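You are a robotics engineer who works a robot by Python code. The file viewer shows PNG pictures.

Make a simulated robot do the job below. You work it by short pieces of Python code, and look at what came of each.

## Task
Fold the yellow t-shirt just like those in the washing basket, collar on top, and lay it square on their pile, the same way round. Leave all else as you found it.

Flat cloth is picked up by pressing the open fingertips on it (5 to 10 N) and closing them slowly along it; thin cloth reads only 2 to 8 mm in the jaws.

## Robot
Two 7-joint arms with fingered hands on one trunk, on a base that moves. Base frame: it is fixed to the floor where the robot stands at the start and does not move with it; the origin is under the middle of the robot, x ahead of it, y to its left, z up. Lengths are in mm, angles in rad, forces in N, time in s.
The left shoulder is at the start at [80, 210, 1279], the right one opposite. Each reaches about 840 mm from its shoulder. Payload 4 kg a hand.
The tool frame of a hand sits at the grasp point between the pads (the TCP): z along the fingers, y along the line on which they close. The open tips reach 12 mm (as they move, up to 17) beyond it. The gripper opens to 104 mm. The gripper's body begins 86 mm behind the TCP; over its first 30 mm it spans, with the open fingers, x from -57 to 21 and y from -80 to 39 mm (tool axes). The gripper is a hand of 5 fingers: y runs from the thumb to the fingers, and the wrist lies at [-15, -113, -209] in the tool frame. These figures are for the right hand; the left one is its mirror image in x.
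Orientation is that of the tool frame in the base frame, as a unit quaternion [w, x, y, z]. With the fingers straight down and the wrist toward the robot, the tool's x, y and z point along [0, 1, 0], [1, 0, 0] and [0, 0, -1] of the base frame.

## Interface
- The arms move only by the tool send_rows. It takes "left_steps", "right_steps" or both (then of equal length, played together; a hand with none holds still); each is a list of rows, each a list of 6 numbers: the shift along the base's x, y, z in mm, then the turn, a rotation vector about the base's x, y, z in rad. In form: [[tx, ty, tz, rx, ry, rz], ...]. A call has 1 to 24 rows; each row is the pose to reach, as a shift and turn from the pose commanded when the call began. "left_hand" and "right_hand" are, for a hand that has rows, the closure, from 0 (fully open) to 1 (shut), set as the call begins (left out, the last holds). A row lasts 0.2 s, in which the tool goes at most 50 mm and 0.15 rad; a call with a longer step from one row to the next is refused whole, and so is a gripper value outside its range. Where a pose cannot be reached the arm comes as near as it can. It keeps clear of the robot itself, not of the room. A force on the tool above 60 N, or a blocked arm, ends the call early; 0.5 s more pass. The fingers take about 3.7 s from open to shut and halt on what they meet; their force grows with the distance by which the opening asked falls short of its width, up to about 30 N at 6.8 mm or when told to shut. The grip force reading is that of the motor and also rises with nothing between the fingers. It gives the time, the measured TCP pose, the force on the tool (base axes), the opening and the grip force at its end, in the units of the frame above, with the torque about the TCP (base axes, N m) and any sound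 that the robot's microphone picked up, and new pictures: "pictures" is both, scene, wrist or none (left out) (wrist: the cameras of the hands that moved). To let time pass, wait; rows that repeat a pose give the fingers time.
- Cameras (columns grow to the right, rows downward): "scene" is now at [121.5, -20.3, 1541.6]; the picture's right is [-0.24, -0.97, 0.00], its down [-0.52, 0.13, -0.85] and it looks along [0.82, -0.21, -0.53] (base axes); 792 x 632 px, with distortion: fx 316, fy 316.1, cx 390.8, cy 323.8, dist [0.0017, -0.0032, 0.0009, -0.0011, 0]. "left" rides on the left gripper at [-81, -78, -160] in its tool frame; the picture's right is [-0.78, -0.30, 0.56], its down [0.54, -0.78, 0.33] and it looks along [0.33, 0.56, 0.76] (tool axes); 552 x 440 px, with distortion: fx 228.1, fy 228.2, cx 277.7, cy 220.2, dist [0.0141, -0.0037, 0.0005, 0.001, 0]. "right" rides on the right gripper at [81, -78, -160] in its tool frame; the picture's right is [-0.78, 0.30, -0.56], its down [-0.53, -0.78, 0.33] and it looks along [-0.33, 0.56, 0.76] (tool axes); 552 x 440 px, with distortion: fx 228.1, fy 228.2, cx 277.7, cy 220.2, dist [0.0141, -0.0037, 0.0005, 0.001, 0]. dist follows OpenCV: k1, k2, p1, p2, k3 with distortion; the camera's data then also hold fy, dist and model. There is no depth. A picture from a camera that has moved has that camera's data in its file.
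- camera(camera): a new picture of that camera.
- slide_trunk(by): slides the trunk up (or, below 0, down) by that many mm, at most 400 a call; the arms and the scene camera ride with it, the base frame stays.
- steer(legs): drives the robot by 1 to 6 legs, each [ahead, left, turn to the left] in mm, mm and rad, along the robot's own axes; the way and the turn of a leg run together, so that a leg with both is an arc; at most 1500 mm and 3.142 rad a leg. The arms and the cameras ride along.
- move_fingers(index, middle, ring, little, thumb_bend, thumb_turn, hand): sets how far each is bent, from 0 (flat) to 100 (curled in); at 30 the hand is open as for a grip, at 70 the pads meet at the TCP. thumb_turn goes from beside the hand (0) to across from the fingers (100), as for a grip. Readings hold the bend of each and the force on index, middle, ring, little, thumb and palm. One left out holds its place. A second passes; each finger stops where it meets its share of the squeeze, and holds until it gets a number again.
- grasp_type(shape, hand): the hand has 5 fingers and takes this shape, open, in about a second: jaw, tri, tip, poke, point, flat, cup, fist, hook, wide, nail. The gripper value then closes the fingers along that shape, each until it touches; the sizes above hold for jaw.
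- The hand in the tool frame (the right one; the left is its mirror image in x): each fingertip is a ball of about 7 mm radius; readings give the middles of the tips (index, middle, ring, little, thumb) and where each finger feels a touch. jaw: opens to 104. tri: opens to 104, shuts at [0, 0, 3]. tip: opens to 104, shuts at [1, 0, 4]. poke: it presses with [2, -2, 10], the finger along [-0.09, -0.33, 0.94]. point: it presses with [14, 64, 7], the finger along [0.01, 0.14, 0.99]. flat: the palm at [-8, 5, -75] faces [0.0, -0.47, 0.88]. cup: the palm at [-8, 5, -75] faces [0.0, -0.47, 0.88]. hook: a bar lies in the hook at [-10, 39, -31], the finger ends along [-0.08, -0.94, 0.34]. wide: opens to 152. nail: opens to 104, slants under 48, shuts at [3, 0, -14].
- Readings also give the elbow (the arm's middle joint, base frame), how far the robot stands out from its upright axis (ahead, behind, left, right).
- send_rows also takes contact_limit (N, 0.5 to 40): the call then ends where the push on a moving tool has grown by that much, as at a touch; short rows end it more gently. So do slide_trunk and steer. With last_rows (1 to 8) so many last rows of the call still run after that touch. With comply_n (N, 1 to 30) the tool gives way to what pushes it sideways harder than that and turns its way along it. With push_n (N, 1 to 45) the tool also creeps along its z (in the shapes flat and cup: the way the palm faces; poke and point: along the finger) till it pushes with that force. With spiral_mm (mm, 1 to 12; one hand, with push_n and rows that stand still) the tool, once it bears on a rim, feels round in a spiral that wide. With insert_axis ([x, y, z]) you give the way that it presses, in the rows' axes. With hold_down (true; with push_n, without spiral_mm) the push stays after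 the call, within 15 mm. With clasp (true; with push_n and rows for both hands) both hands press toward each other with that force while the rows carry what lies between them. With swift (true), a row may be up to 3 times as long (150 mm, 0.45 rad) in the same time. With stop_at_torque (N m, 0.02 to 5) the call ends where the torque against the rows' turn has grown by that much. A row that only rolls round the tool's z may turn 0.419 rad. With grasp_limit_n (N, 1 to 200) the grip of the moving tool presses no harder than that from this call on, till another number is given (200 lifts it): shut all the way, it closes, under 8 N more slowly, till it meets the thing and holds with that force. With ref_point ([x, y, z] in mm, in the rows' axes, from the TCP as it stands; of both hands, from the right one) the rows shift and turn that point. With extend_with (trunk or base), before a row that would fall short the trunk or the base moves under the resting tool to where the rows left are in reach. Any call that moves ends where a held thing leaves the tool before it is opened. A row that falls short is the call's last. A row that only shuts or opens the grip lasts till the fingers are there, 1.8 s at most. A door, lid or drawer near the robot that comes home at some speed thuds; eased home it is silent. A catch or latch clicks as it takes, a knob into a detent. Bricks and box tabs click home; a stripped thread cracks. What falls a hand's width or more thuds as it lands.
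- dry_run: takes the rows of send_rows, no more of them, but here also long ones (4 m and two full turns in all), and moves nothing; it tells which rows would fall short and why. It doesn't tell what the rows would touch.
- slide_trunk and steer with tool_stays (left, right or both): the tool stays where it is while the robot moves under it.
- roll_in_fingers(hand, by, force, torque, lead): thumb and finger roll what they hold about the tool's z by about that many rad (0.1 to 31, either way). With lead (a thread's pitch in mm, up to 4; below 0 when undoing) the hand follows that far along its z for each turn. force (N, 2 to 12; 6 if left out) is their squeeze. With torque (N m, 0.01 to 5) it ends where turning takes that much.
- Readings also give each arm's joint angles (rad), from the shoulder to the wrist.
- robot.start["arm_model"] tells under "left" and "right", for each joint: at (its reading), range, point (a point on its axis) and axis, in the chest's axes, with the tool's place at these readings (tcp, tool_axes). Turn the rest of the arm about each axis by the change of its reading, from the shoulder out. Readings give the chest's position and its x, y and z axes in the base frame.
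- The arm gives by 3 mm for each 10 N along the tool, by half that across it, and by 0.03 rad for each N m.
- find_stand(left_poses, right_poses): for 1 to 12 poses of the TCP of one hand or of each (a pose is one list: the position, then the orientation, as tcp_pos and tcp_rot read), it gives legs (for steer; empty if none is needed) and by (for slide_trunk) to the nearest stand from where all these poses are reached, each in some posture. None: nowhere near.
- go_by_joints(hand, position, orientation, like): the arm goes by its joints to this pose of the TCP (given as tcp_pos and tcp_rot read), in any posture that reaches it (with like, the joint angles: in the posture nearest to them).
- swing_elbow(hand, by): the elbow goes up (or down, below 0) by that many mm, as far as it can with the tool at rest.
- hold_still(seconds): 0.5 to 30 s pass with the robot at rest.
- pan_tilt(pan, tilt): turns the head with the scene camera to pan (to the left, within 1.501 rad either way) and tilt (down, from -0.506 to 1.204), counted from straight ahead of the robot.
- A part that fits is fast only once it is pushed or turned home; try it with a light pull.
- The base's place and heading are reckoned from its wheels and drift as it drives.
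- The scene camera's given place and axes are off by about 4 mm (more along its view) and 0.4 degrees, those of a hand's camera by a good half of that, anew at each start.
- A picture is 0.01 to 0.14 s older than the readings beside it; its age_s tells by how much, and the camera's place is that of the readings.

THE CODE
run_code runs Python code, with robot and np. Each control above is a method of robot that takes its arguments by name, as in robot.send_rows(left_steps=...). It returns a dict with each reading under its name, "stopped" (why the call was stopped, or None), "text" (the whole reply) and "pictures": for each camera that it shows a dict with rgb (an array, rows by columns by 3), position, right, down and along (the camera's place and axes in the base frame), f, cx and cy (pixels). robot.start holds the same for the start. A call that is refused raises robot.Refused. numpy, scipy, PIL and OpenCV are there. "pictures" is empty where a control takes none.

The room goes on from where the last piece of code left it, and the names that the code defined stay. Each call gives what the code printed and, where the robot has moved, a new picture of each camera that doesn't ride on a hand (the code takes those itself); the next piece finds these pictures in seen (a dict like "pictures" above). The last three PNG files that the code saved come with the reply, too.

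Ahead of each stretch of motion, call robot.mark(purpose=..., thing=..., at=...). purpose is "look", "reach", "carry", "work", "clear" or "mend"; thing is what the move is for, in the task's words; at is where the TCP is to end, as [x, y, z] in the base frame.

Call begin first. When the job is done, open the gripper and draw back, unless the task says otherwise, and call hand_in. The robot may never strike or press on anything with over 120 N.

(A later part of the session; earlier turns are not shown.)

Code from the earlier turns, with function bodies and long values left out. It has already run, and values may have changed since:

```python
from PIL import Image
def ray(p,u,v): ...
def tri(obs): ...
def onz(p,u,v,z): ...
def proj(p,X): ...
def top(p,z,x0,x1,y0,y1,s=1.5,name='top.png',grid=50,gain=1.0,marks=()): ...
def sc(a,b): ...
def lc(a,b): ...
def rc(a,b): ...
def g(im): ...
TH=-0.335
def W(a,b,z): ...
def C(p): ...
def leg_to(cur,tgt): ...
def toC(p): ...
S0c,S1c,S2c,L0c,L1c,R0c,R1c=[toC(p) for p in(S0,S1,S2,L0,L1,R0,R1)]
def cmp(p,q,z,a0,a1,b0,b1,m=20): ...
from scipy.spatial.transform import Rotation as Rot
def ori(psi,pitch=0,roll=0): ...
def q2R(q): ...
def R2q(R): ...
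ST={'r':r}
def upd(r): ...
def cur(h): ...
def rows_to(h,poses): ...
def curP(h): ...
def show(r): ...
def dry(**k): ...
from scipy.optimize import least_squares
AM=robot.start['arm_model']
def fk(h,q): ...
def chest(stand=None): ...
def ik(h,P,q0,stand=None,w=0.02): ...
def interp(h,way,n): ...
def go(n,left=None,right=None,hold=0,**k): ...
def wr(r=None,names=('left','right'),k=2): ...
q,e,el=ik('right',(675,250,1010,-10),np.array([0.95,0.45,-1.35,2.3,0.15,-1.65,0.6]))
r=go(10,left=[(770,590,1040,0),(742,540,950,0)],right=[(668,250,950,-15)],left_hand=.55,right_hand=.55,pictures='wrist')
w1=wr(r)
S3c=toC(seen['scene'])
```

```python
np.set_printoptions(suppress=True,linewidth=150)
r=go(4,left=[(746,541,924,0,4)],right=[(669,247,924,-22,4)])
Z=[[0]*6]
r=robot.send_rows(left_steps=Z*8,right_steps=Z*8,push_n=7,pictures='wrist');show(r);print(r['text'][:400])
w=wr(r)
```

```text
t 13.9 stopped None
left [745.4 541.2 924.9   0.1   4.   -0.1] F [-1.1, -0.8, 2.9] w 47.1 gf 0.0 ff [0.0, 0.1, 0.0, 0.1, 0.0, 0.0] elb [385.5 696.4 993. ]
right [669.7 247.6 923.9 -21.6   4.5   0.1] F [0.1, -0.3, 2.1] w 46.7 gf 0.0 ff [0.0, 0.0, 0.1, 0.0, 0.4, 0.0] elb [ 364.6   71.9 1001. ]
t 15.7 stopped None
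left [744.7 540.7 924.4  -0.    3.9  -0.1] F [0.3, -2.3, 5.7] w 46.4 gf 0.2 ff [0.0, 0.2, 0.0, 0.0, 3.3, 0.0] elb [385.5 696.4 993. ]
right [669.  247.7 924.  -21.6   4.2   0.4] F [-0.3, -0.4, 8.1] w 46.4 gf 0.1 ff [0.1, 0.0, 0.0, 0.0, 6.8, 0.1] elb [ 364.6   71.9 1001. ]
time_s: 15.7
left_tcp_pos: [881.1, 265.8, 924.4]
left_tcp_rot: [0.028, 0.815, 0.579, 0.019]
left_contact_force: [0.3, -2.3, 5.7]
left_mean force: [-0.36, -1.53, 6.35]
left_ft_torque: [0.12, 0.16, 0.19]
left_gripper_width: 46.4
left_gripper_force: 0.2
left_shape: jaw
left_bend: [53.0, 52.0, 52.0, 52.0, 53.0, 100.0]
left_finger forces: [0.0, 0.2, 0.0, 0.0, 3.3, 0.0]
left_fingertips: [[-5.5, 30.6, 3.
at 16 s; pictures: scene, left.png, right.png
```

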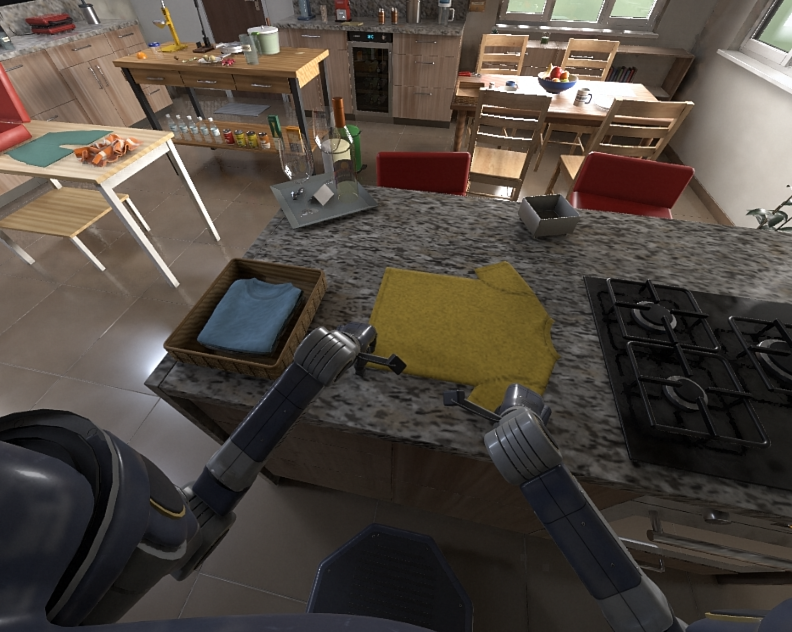

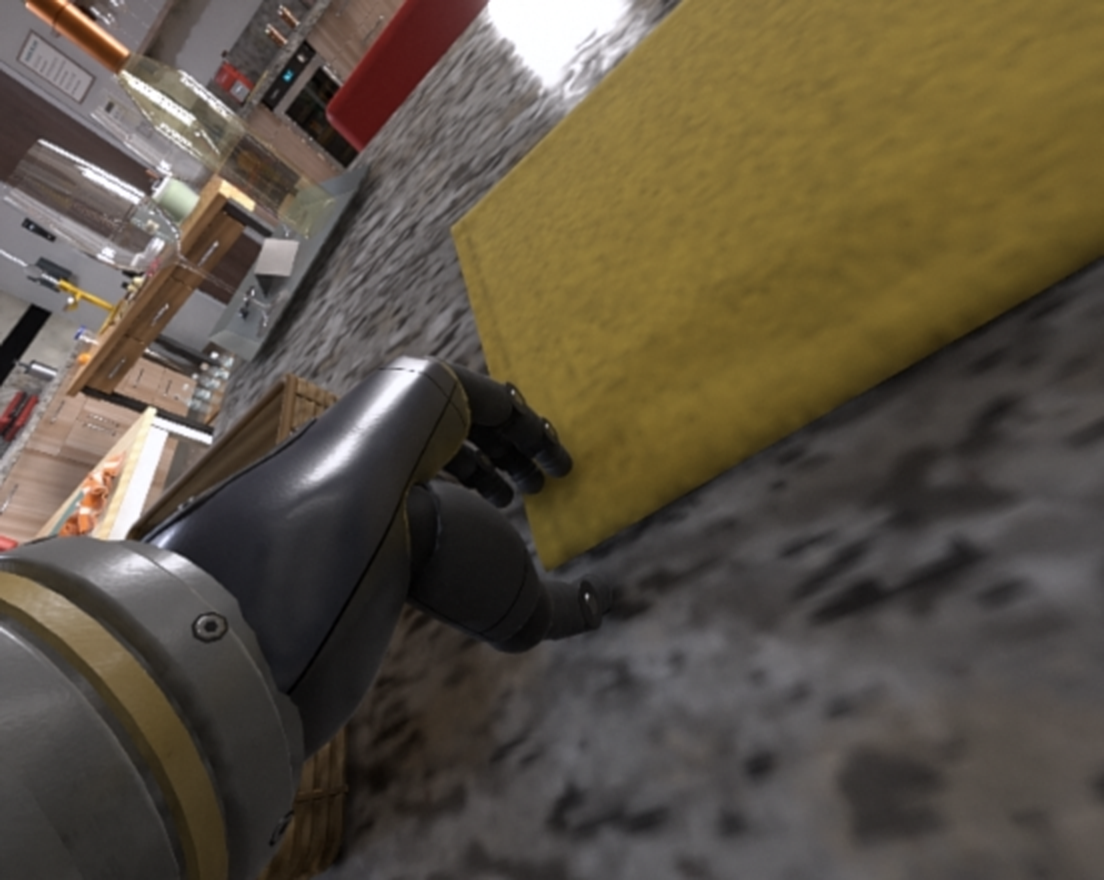

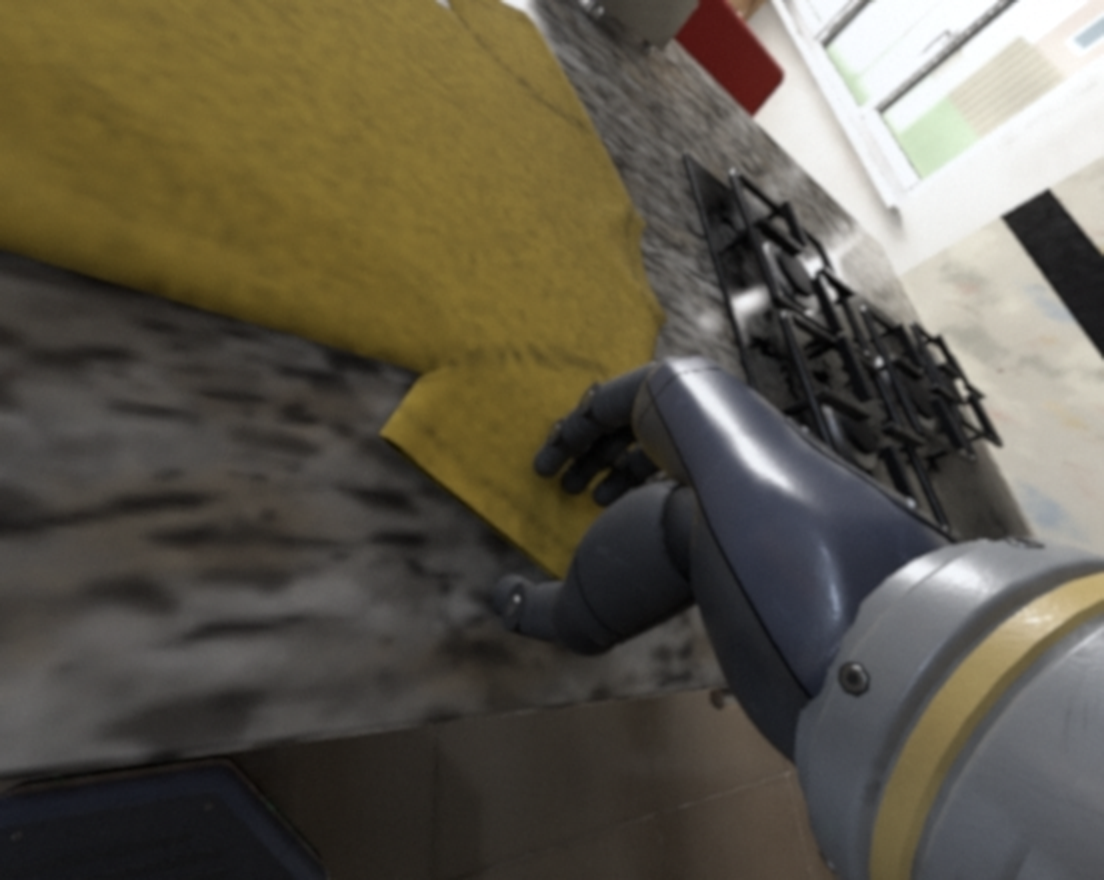

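```python
print(r['left_fingertips'],r['right_fingertips'])
def turn_rows(h,dp,n):
    P=curP(h);R0_=ori(*P[3:])
    return [list(map(float,np.r_[0,0,0,(ori(P[3],P[4]+dp*min(1,(i+1)/3),P[5])*R0_.inv()).as_rotvec()])) for i in range(n)]
r=robot.send_rows(left_steps=turn_rows('left',-3.5,6),right_steps=turn_rows('right',-3.5,6),push_n=7);show(r)
print(r['left_fingertips'],r['right_fingertips'])
```

```text
[[-5.5, 30.6, 3.7], [10.7, 30.4, 3.8], [27.1, 31.4, 0.0], [42.8, 32.7, -12.1], [-0.2, -31.1, 2.7]] [[6.5, 30.2, 3.8], [-11.2, 30.4, 3.6], [-27.4, 31.1, 0.2], [-43.4, 33.4, -11.7], [0.6, -30.2, 3.5]]
t 17.4 stopped None
left [745.2 541.3 922.7  -0.    1.1  -0.1] F [-0.6, -1.3, 8.7] w 45.6 gf 0.2 ff [0.0, 0.1, 0.0, 0.0, 0.8, 0.0] elb [402.4 705.5 998. ]
right [669.6 247.5 922.2 -21.6   1.2   0.3] F [-0.5, -0.3, 9.9] w 46.4 gf 0.0 ff [0.0, 0.0, 0.0, 0.0, 4.9, 0.1] elb [362.9  86.1 995. ]
[[-5.5, 30.6, 3.7], [11.6, 29.9, 4.3], [27.1, 31.4, 0.0], [42.8, 32.7, -12.1], [-0.2, -31.1, 2.7]] [[6.5, 30.2, 3.8], [-11.2, 30.4, 3.6], [-27.4, 31.1, 0.2], [-43.4, 33.4, -11.7], [-0.2, -31.9, 3.7]]
at 17 s; pictures: scene
```

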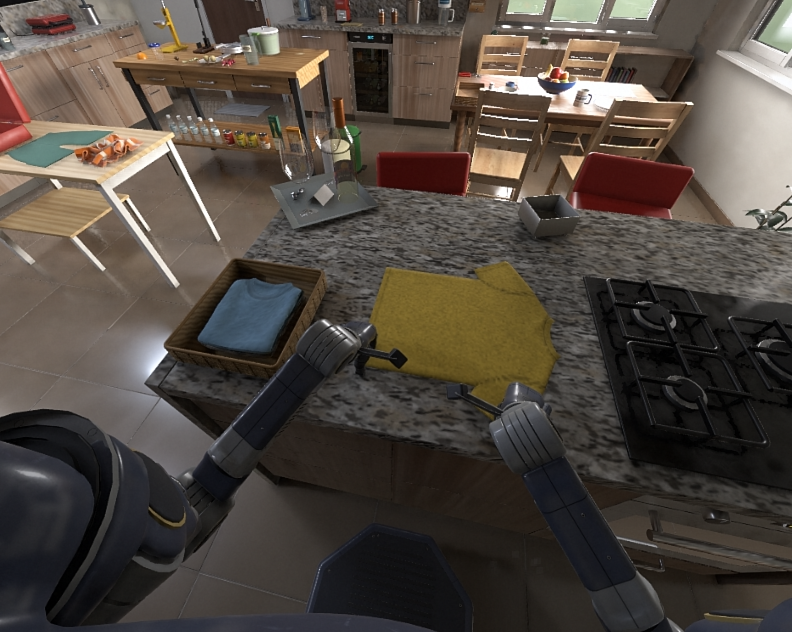

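```python
r=robot.send_rows(left_steps=Z*11,right_steps=Z*11,push_n=7,left_hand=1,right_hand=1,pictures='wrist');show(r)
print(r['left_fingertips'],r['right_fingertips'])
def wz(r=None,box=(176,170,376,370),k=4,name='a.png',gain=1.5):
    ims=[];out={}
    for c in('left','right'):
        p=r['pictures'][c] if r is not None and c in r['pictures'] else robot.camera(camera=c)['pictures'][c]
        out[c]=toC(p)
        im=Image.fromarray(np.clip(p['rgb']*float(gain),0,255).astype(np.uint8)).crop(box);ims.append(np.array(im.resize((im.width*k,im.height*k),Image.LANCZOS)))
    Image.fromarray(np.hstack(ims)).save(name);return out
w=wz(r)
```

```text
t 22.3 stopped None
left [745.  541.1 923.3  -0.    0.7   0. ] F [-0.8, -0.4, 6.1] w 0.0 gf 30.0 ff [0.0, 0.0, 0.0, 0.0, 0.1, 0.0] elb [404.3 706.2 999. ]
right [669.2 248.  922.5 -21.6   1.    0.2] F [0.1, 0.1, 7.7] w 0.0 gf 30.2 ff [0.0, 0.0, 0.0, 0.0, 0.0, 0.1] elb [362.5  87.  995. ]
[[-5.6, 2.0, 4.1], [12.3, 2.3, 3.9], [27.2, 0.3, 1.4], [43.2, 2.3, -11.4], [2.1, -8.6, 4.8]] [[6.5, 3.4, 4.2], [-12.1, 0.7, 4.0], [-26.7, -0.2, 0.3], [-42.9, 2.2, -12.5], [-0.1, -9.4, 3.7]]
at 22 s; pictures: scene, a.png
```

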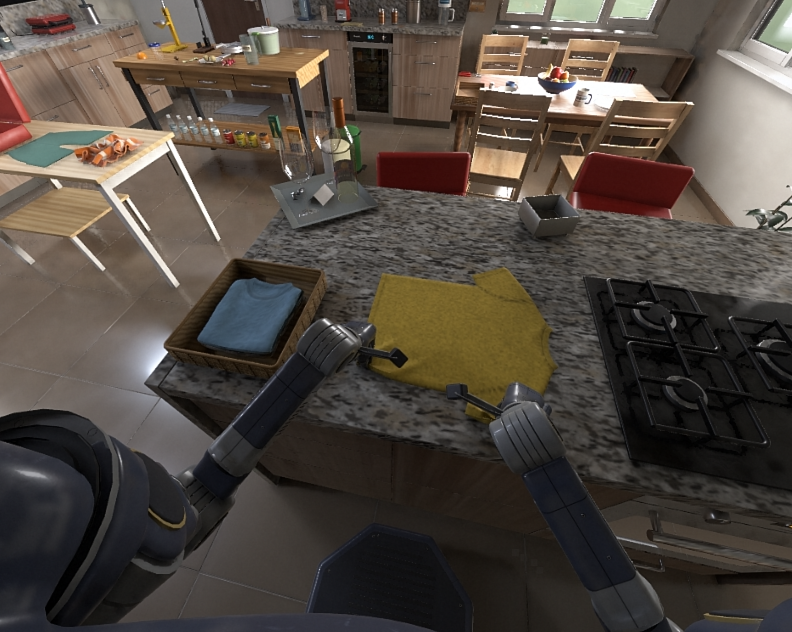

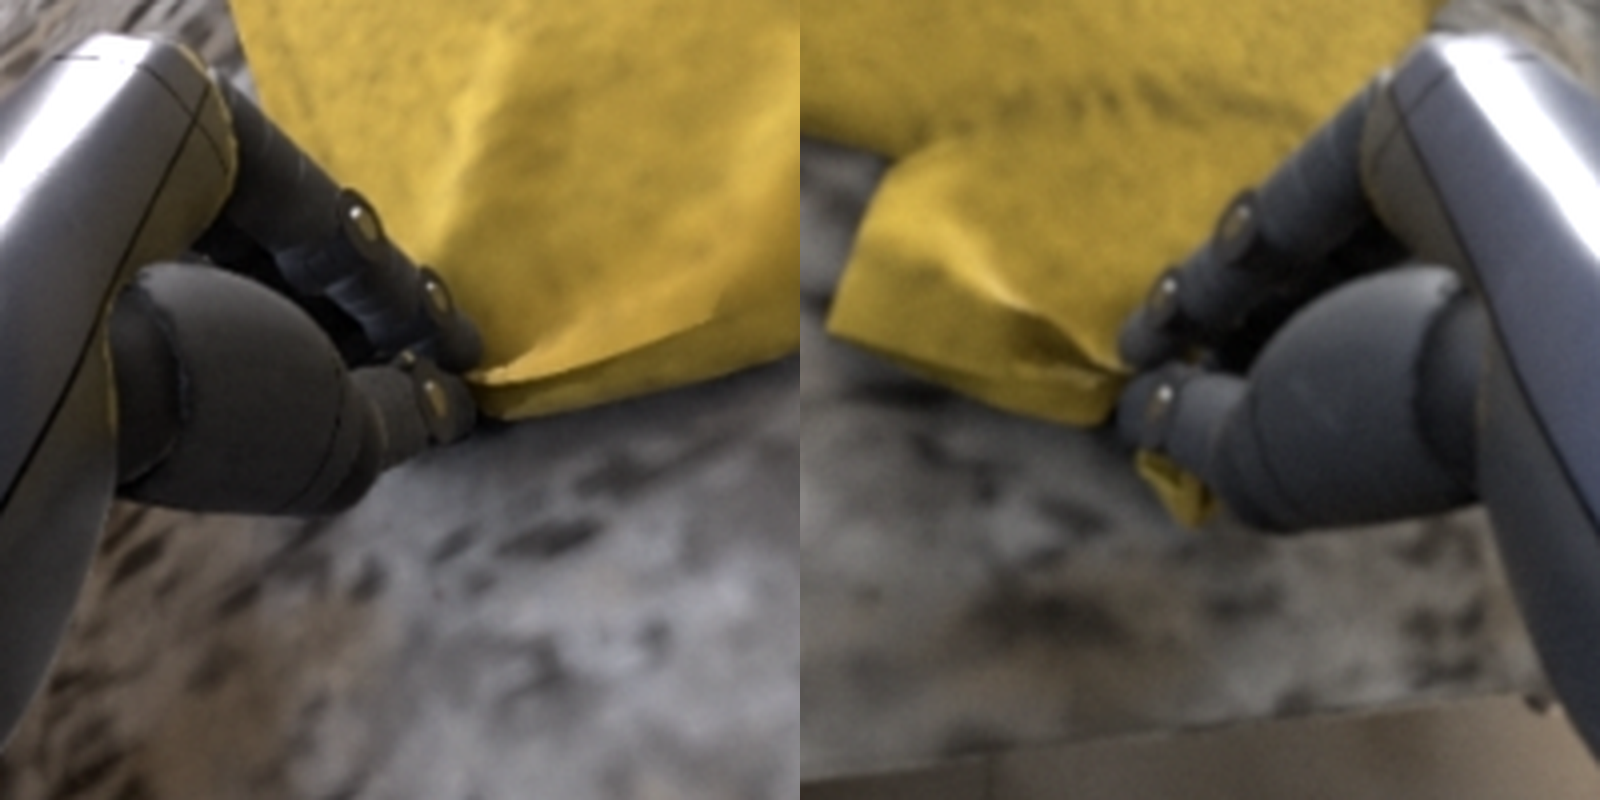

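```python
def scn(a0=560,a1=1200,b0=50,b1=700,z=916,s=1.6,name='s.png',grid=50,marks=()):
    p=toC(robot.camera(camera='scene')['pictures']['scene']);p['position']=p['position']+np.array([8.,-1,0])
    top(p,z,a0,a1,b0,b1,s,name,grid=grid,gain=1.5,marks=marks);return p
S4=scn(name='s0.png')
dry(left=[(735,541,935,0,0),(700,541,940,0,0),(660,541,940,0,0)],right=[(660,248,935,-20,0),(620,248,940,-14,0),(584,248,940,-8,0)])
robot.mark(purpose='work',thing='yellow t-shirt: draw it into reach and fold the near side in',at=W(584,248,940).tolist())
r=go(10,left=[(738,541,935,0,0),(660,541,942,0,0)],right=[(662,248,935,-21,0),(584,248,942,-8,0)],pictures='wrist')
w=wz(r,box=(76,70,476,440),k=2)
S5=scn()
```

```text
every row is in reach
left fingertips at the last pose, as now bent (base frame): [[801.0, 287.0, 933.0], [808.0, 304.0, 933.0], [810.0, 319.0, 936.0], [817.0, 334.0, 949.0], [794.0, 298.0, 933.0]]
right fingertips at the last pose, as now bent (base frame): [[639.0, 46.0, 933.0], [629.0, 30.0, 933.0], [620.0, 18.0, 936.0], [615.0, 2.0, 949.0], [625.0, 46.0, 934.0]]
t 24.7 stopped None
left [660.4 540.7 938.7   0.1  -0.3  -0.1] F [2.2, -0.5, 1.3] w 0.0 gf 29.8 ff [0.0, 0.0, 0.0, 0.1, 0.0, 0.1] elb [ 340.3  716.7 1000. ]
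right [583.7 247.7 939.9  -8.3  -0.4  -0. ] F [1.6, -1.3, 0.1] w 0.0 gf 29.7 ff [0.0, 0.0, 0.1, 0.0, 0.1, 0.0] elb [ 371.2  -20.1 1061. ]
at 25 s; pictures: scene, s0.png, a.png, s.png
```

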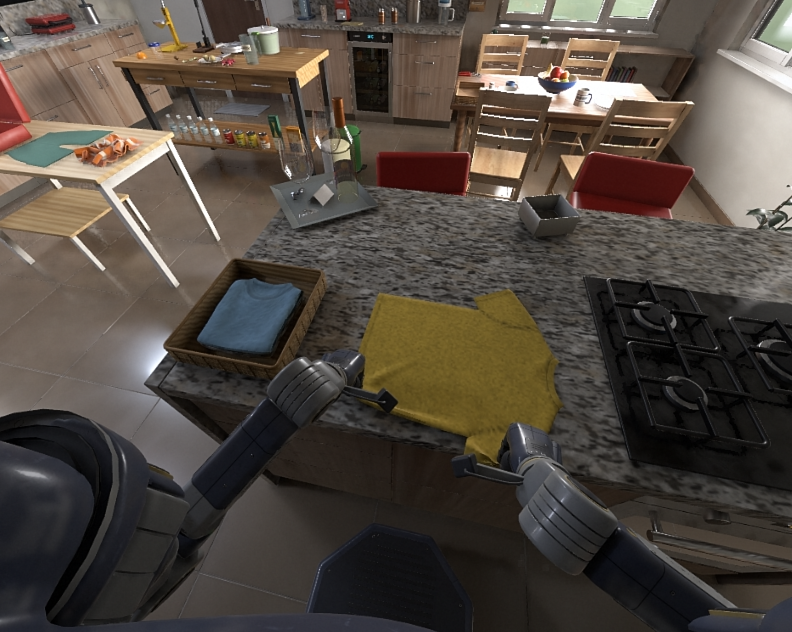

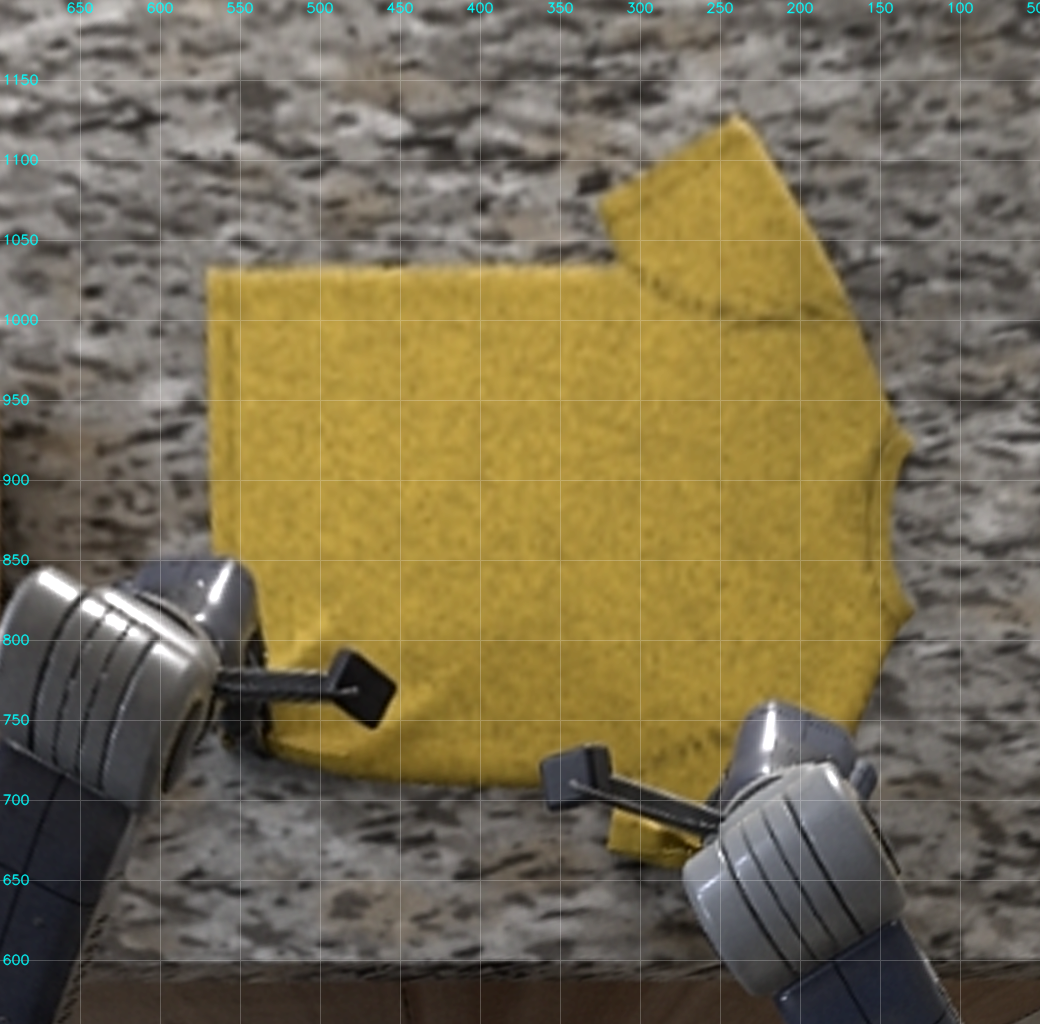

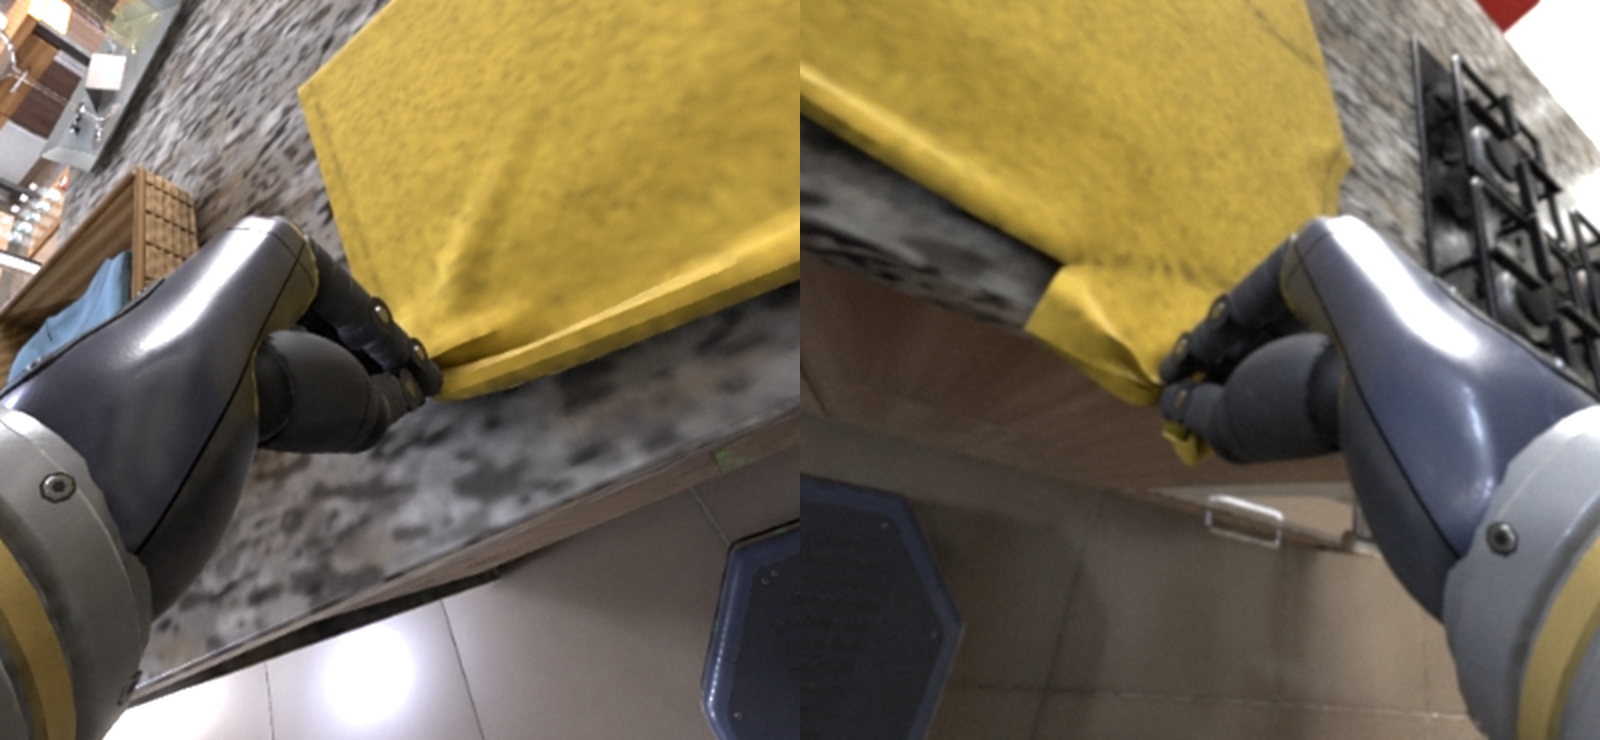

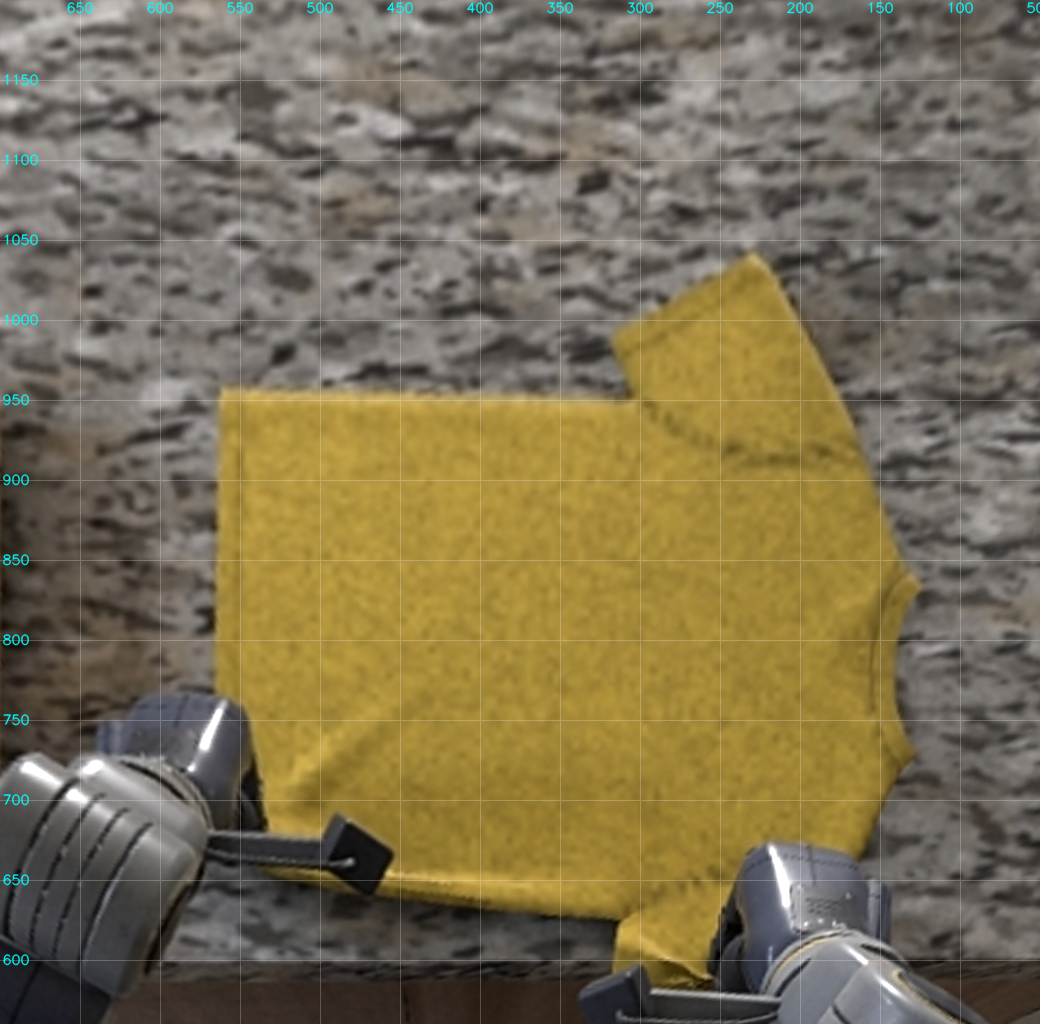

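```python
def play(left=None,right=None,**k):
    a={}
    if left is not None:a['left_steps']=rows_to('left',left)
    if right is not None:a['right_steps']=rows_to('right',right)
    r=robot.send_rows(**a,**k);show(r);return r
def arc(h,end,H,n):
    P0=curP(h).astype(float);P1=np.r_[np.array(end,float),np.zeros(6-len(end))];out=[]
    for t in np.linspace(0,1,n+1)[1:]:
        t=.6*t+.4*(3*t*t-2*t**3);s=(1-np.cos(np.pi*t))/2;s=.75*s+.25*t
        P=P0+(P1-P0)*s;P[3:]=P0[3:]+(P1[3:]-P0[3:])*t;P[2]+=H*np.sin(np.pi*t);out.append(P)
    return out
Lp=arc('left',(741,538,940,0,-20),32,18);Rp=arc('right',(804,241,940,20,-20),78,18)
dry(left=Lp,right=Rp)
r=play(Lp,Rp,pictures='wrist')
w=wz(r,box=(0,0,552,440),k=1);w=wr(r)
S6=scn()
```

```text
every row is in reach
left fingertips at the last pose, as now bent (base frame): [[873.0, 260.0, 938.0], [885.0, 275.0, 932.0], [885.0, 290.0, 939.0], [896.0, 303.0, 951.0], [876.0, 268.0, 939.0]]
right fingertips at the last pose, as now bent (base frame): [[841.0, -30.0, 933.0], [839.0, -49.0, 935.0], [838.0, -64.0, 939.0], [846.0, -80.0, 950.0], [831.0, -37.0, 939.0]]
t 29.0 stopped None
left [741.3 538.4 940.7  -0.1 -20.1  -0. ] F [-0.1, 0.5, 1.7] w 0.0 gf 29.7 ff [0.1, 0.1, 0.0, 0.0, 0.1, 0.2] elb [ 494.9  716.6 1035. ]
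right [805.2 241.3 939.3  19.9 -19.5   0.1] F [-1.2, -0.6, 2.7] w 0.0 gf 30.1 ff [0.0, 0.0, 0.1, 0.0, 0.0, 0.0] elb [ 542.1   42.6 1085. ]
at 29 s; pictures: scene, left.png, right.png, s.png
```

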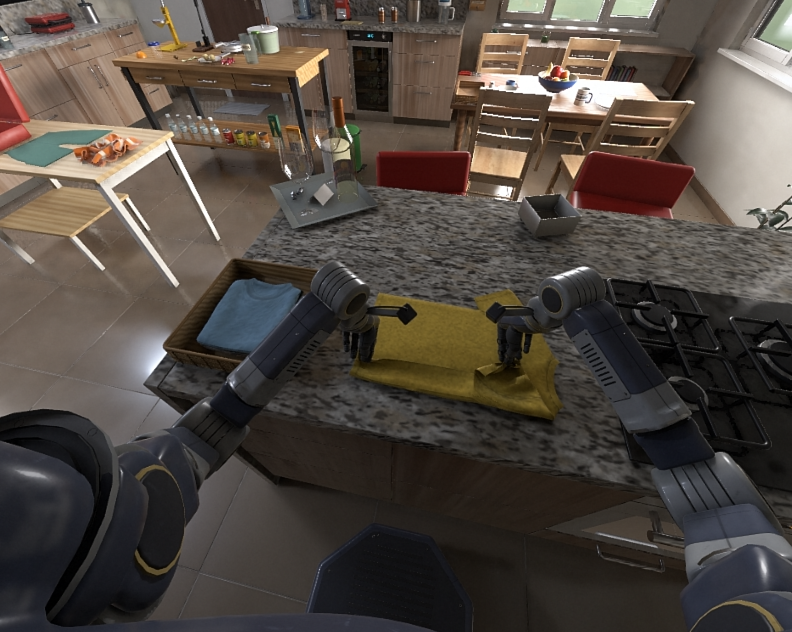

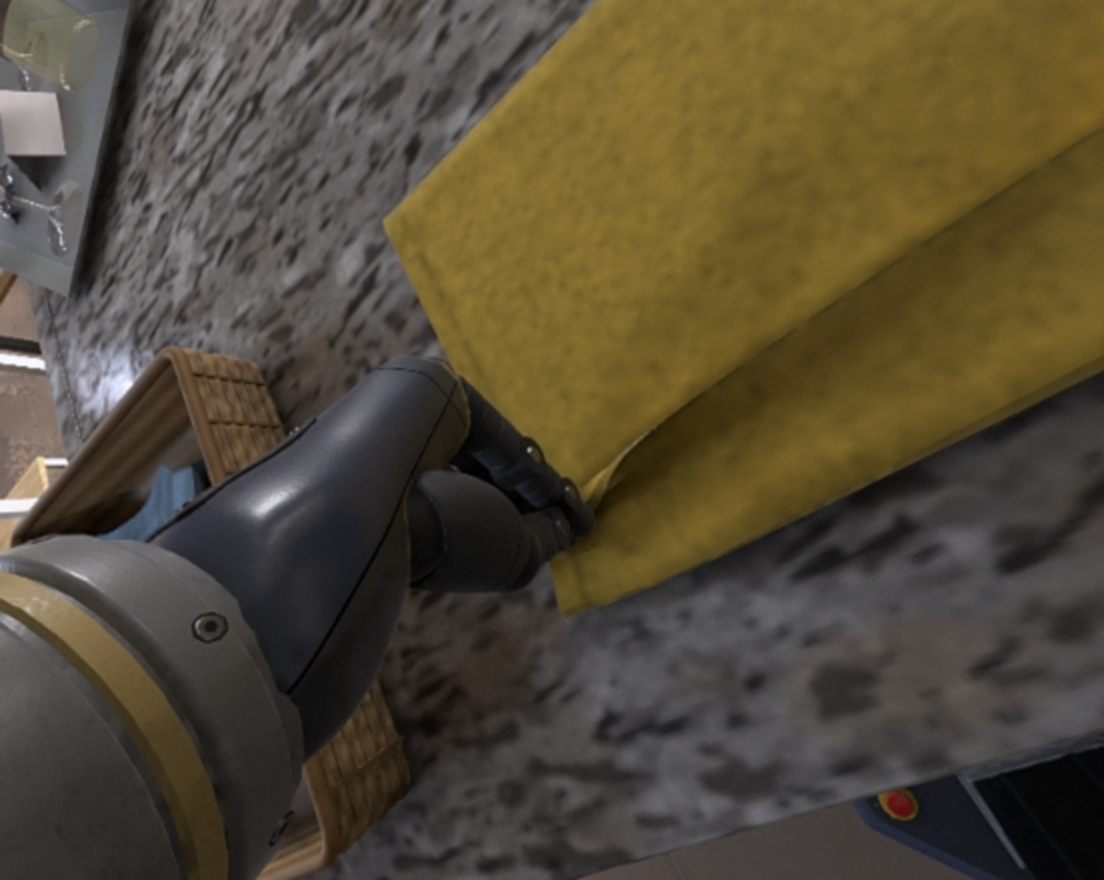

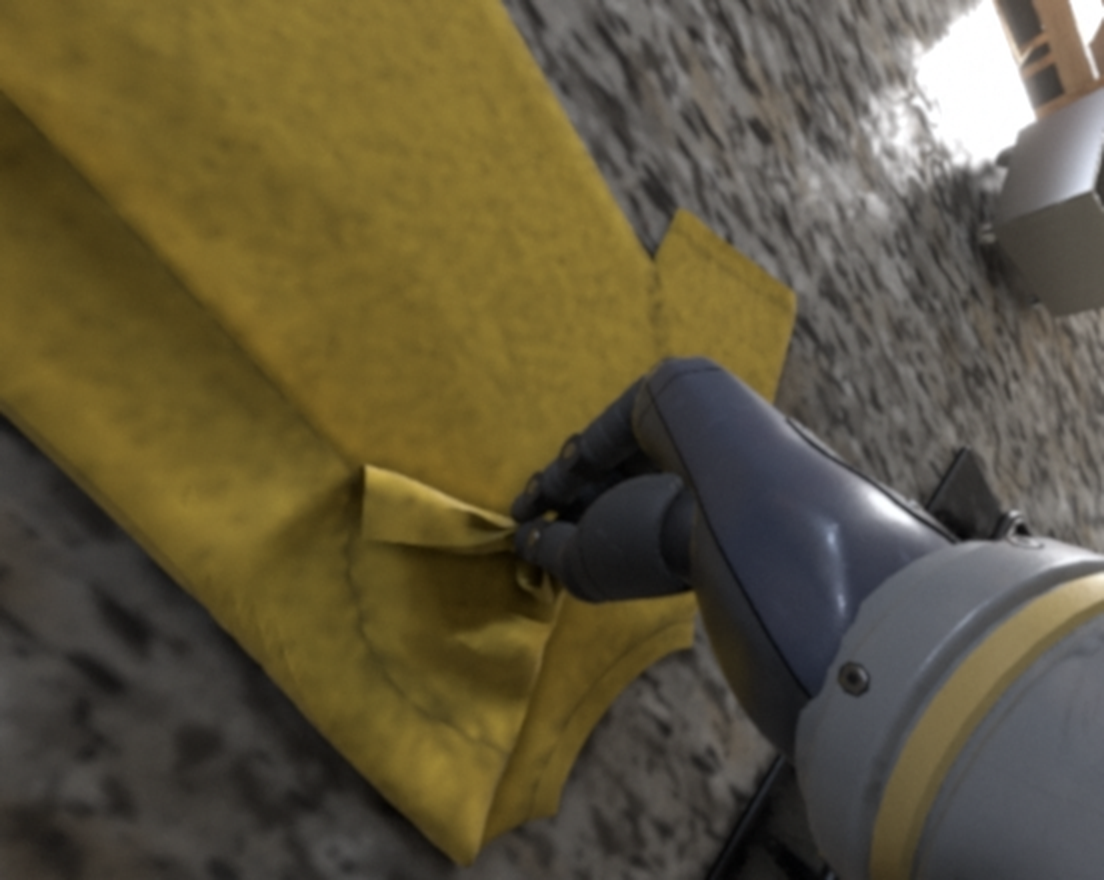

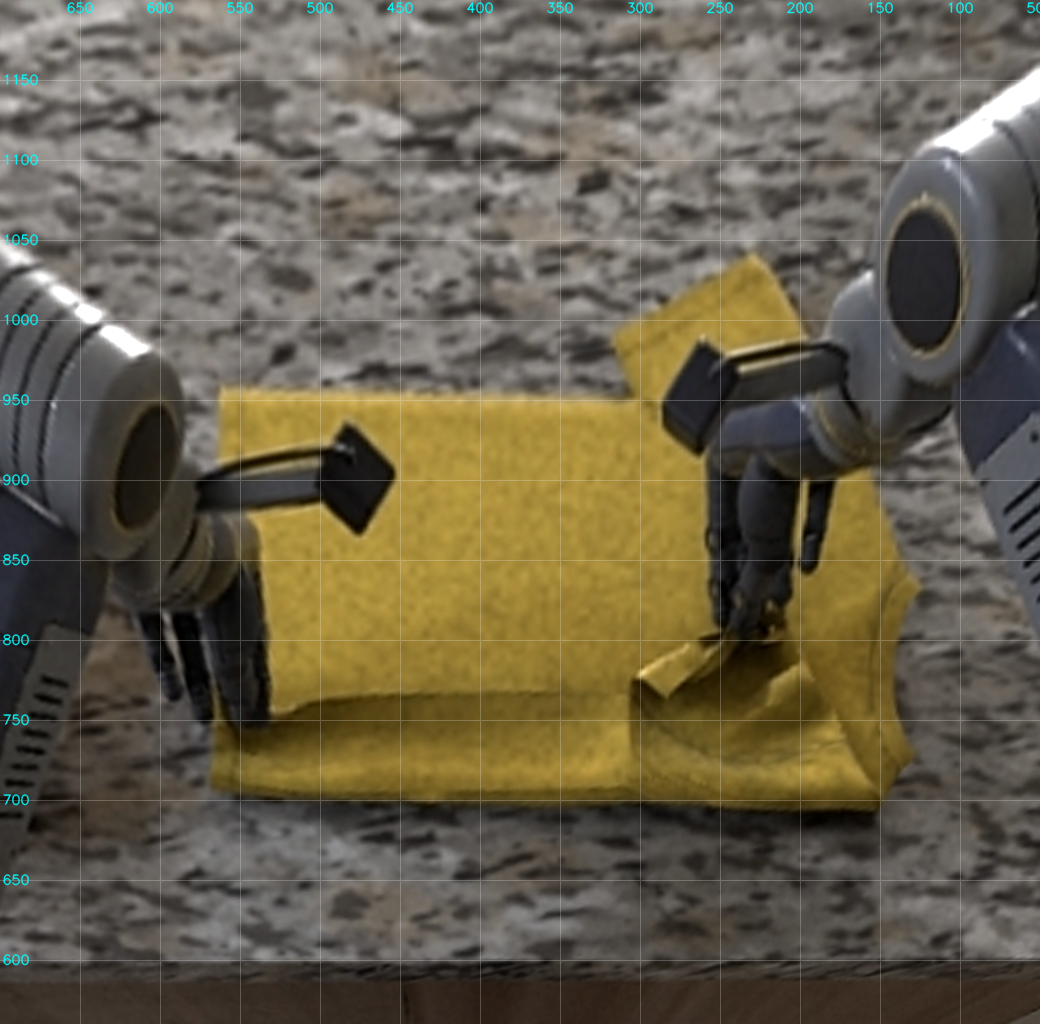

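```python
robot.mark(purpose='clear',thing='near side of the yellow t-shirt',at=W(860,250,945).tolist())
Lp=[(741,538,940,0,-19),(742,538,940,0,-17),(744,538,940,0,-14),(747,538,939,0,-11),(752,538,939,0,-8),(760,538,938,0,-5),(772,538,938,0,-2),(786,538,938,0,0),(802,538,940,0,0),(820,538,946,0,0)]
Rp=[(805,241,939,20,-19),(806,241,939,20,-17),(808,242,939,20,-14),(812,243,939,20,-11),(818,244,938,20,-8),(828,246,938,20,-5),(842,248,938,20,-2),(858,250,938,20,0),(876,252,940,20,0),(894,252,946,20,0)]
r=play(Lp,Rp,left_hand=.55,right_hand=.55)
robot.mark(purpose='reach',thing='far sleeve and hem corner of the yellow t-shirt',at=W(1024,252,923).tolist())
r=go(8,left=[(885,538,965,0,0),(953,537,950,0,0)],right=[(960,252,965,24,0),(1023,252,950,27,0)],pictures='wrist')
w=wr(r);S7=scn()
```

```text
t 32.2 stopped None
left [819.7 538.3 945.   -0.    0.1   0.2] F [-1.5, 0.5, 0.2] w 47.1 gf 0.0 ff [0.0, 0.0, 0.0, 0.0, 0.1, 0.0] elb [ 484.8  718.3 1029. ]
right [893.7 251.3 945.4  20.3  -0.1  -0.4] F [-0.3, 0.0, 1.3] w 46.4 gf 0.1 ff [0.1, 0.1, 0.0, 0.0, 0.0, 0.0] elb [ 541.1   48.6 1080. ]
t 35.0 stopped None
left [953.1 536.9 950.1  -0.    0.1   0.2] F [-1.7, 0.1, 1.5] w 47.1 gf 0.1 ff [0.0, 0.0, 0.0, 0.1, 0.0, 0.1] elb [ 580.3  696.5 1095. ]
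right [1022.9  251.8  950.2   26.7   -0.2    0.1] F [0.1, -0.1, 1.2] w 46.4 gf 0.0 ff [0.0, 0.0, 0.0, 0.0, 0.1, 0.0] elb [ 631.9  119.4 1162. ]
at 35 s; pictures: scene, left.png, right.png, s.png
```

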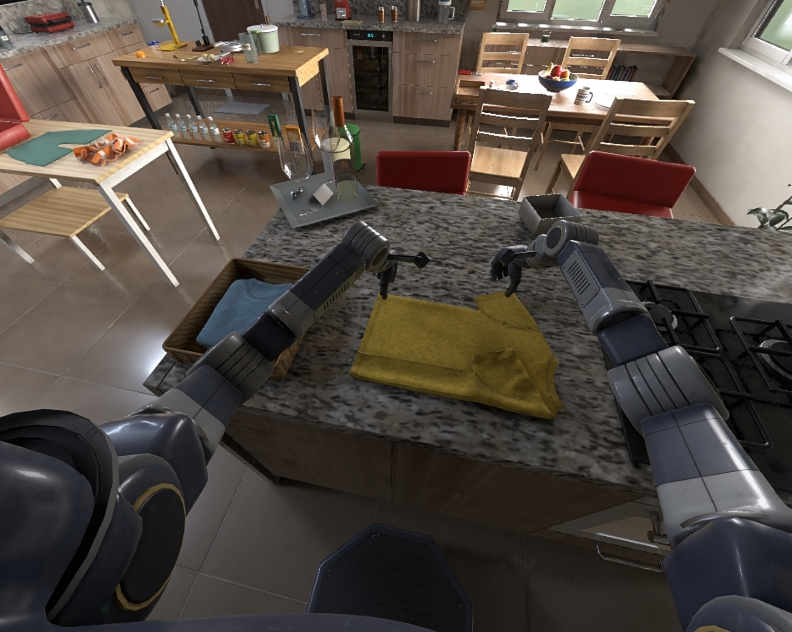

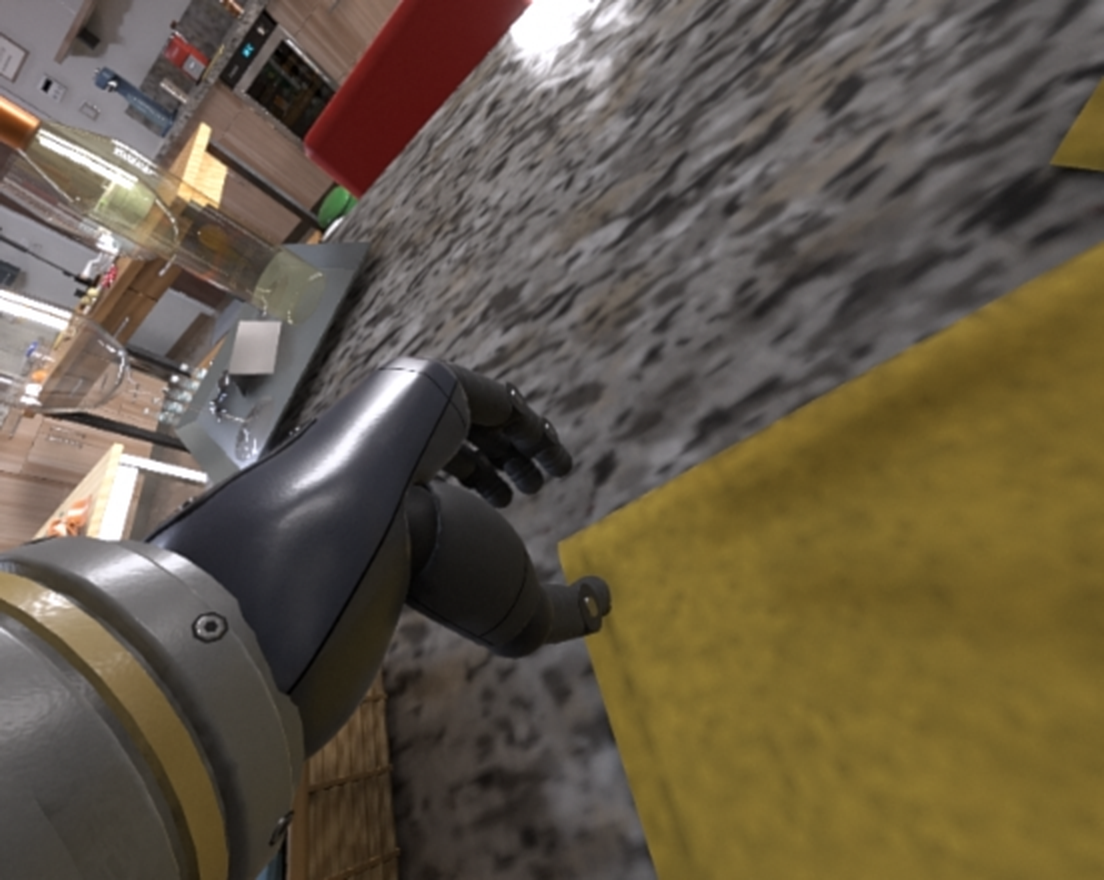

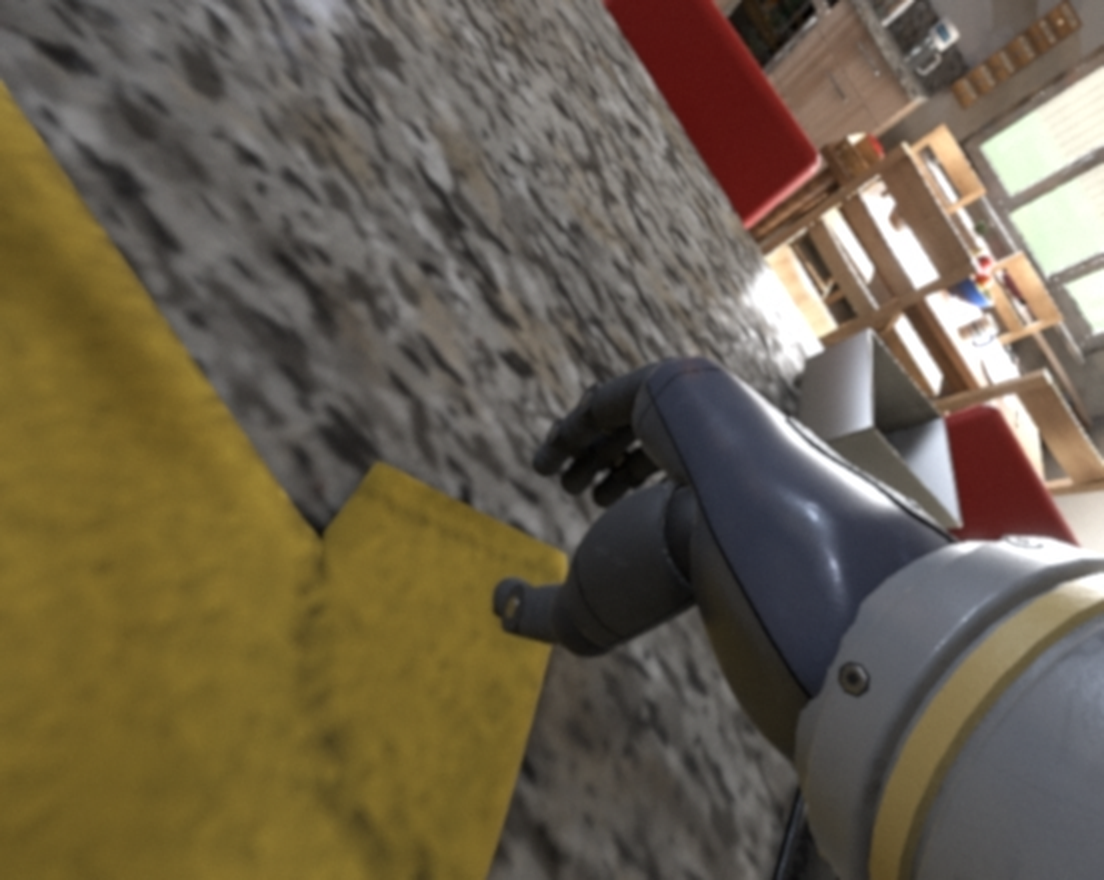

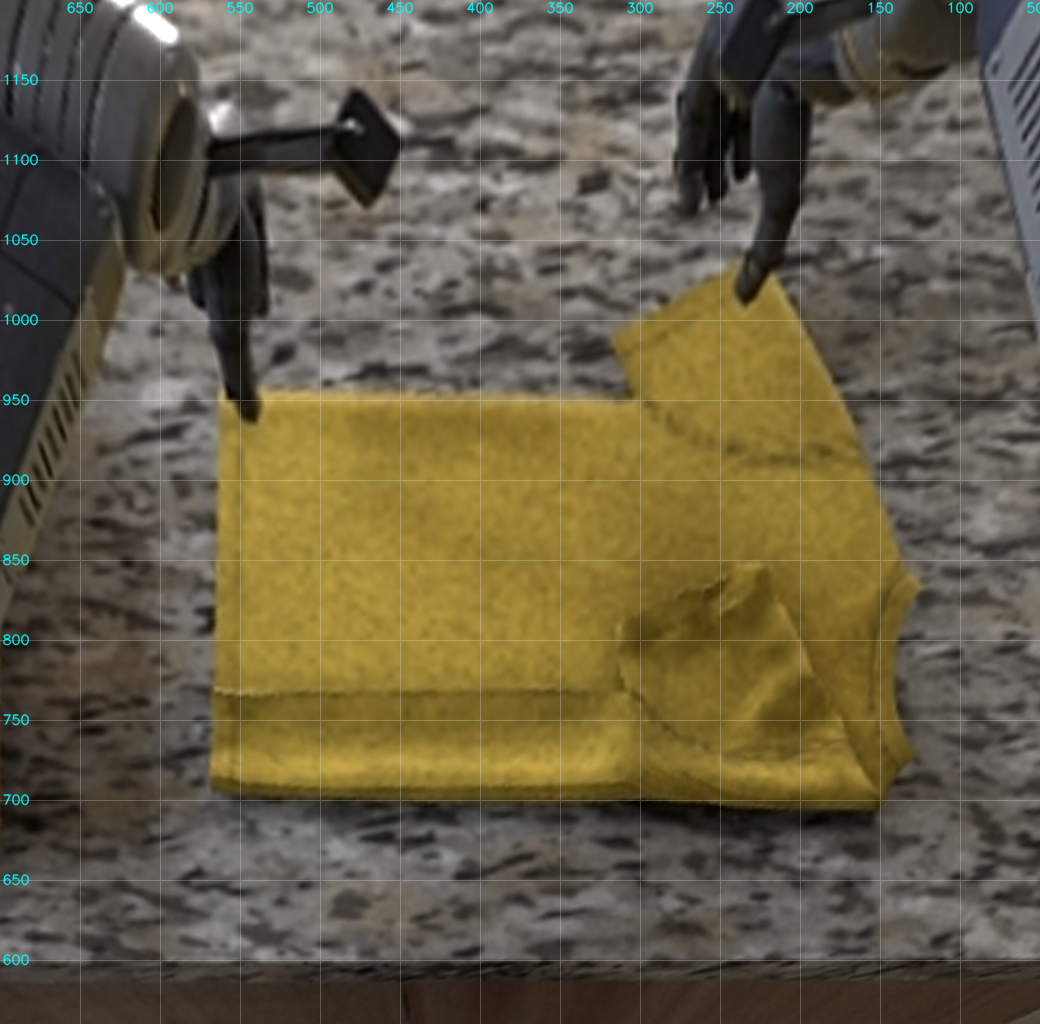

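```python
def tips(h):
    p,R=cur(h);return np.array([C(p+R.apply(t)) for t in ST['r'][h+'_fingertips']])
top(w['left'],914,860,1060,440,640,3.5,'b.png',grid=20,gain=1.3,marks=tips('left'))
top(w['right'],914,900,1100,150,350,3.5,'c.png',grid=20,gain=1.3,marks=tips('right'))
Image.fromarray(np.hstack([np.array(Image.open(n)) for n in('b.png','c.png')])).save('a.png')
import os;os.remove('b.png');os.remove('c.png')
```

```text
at 35 s; pictures: a.png
```

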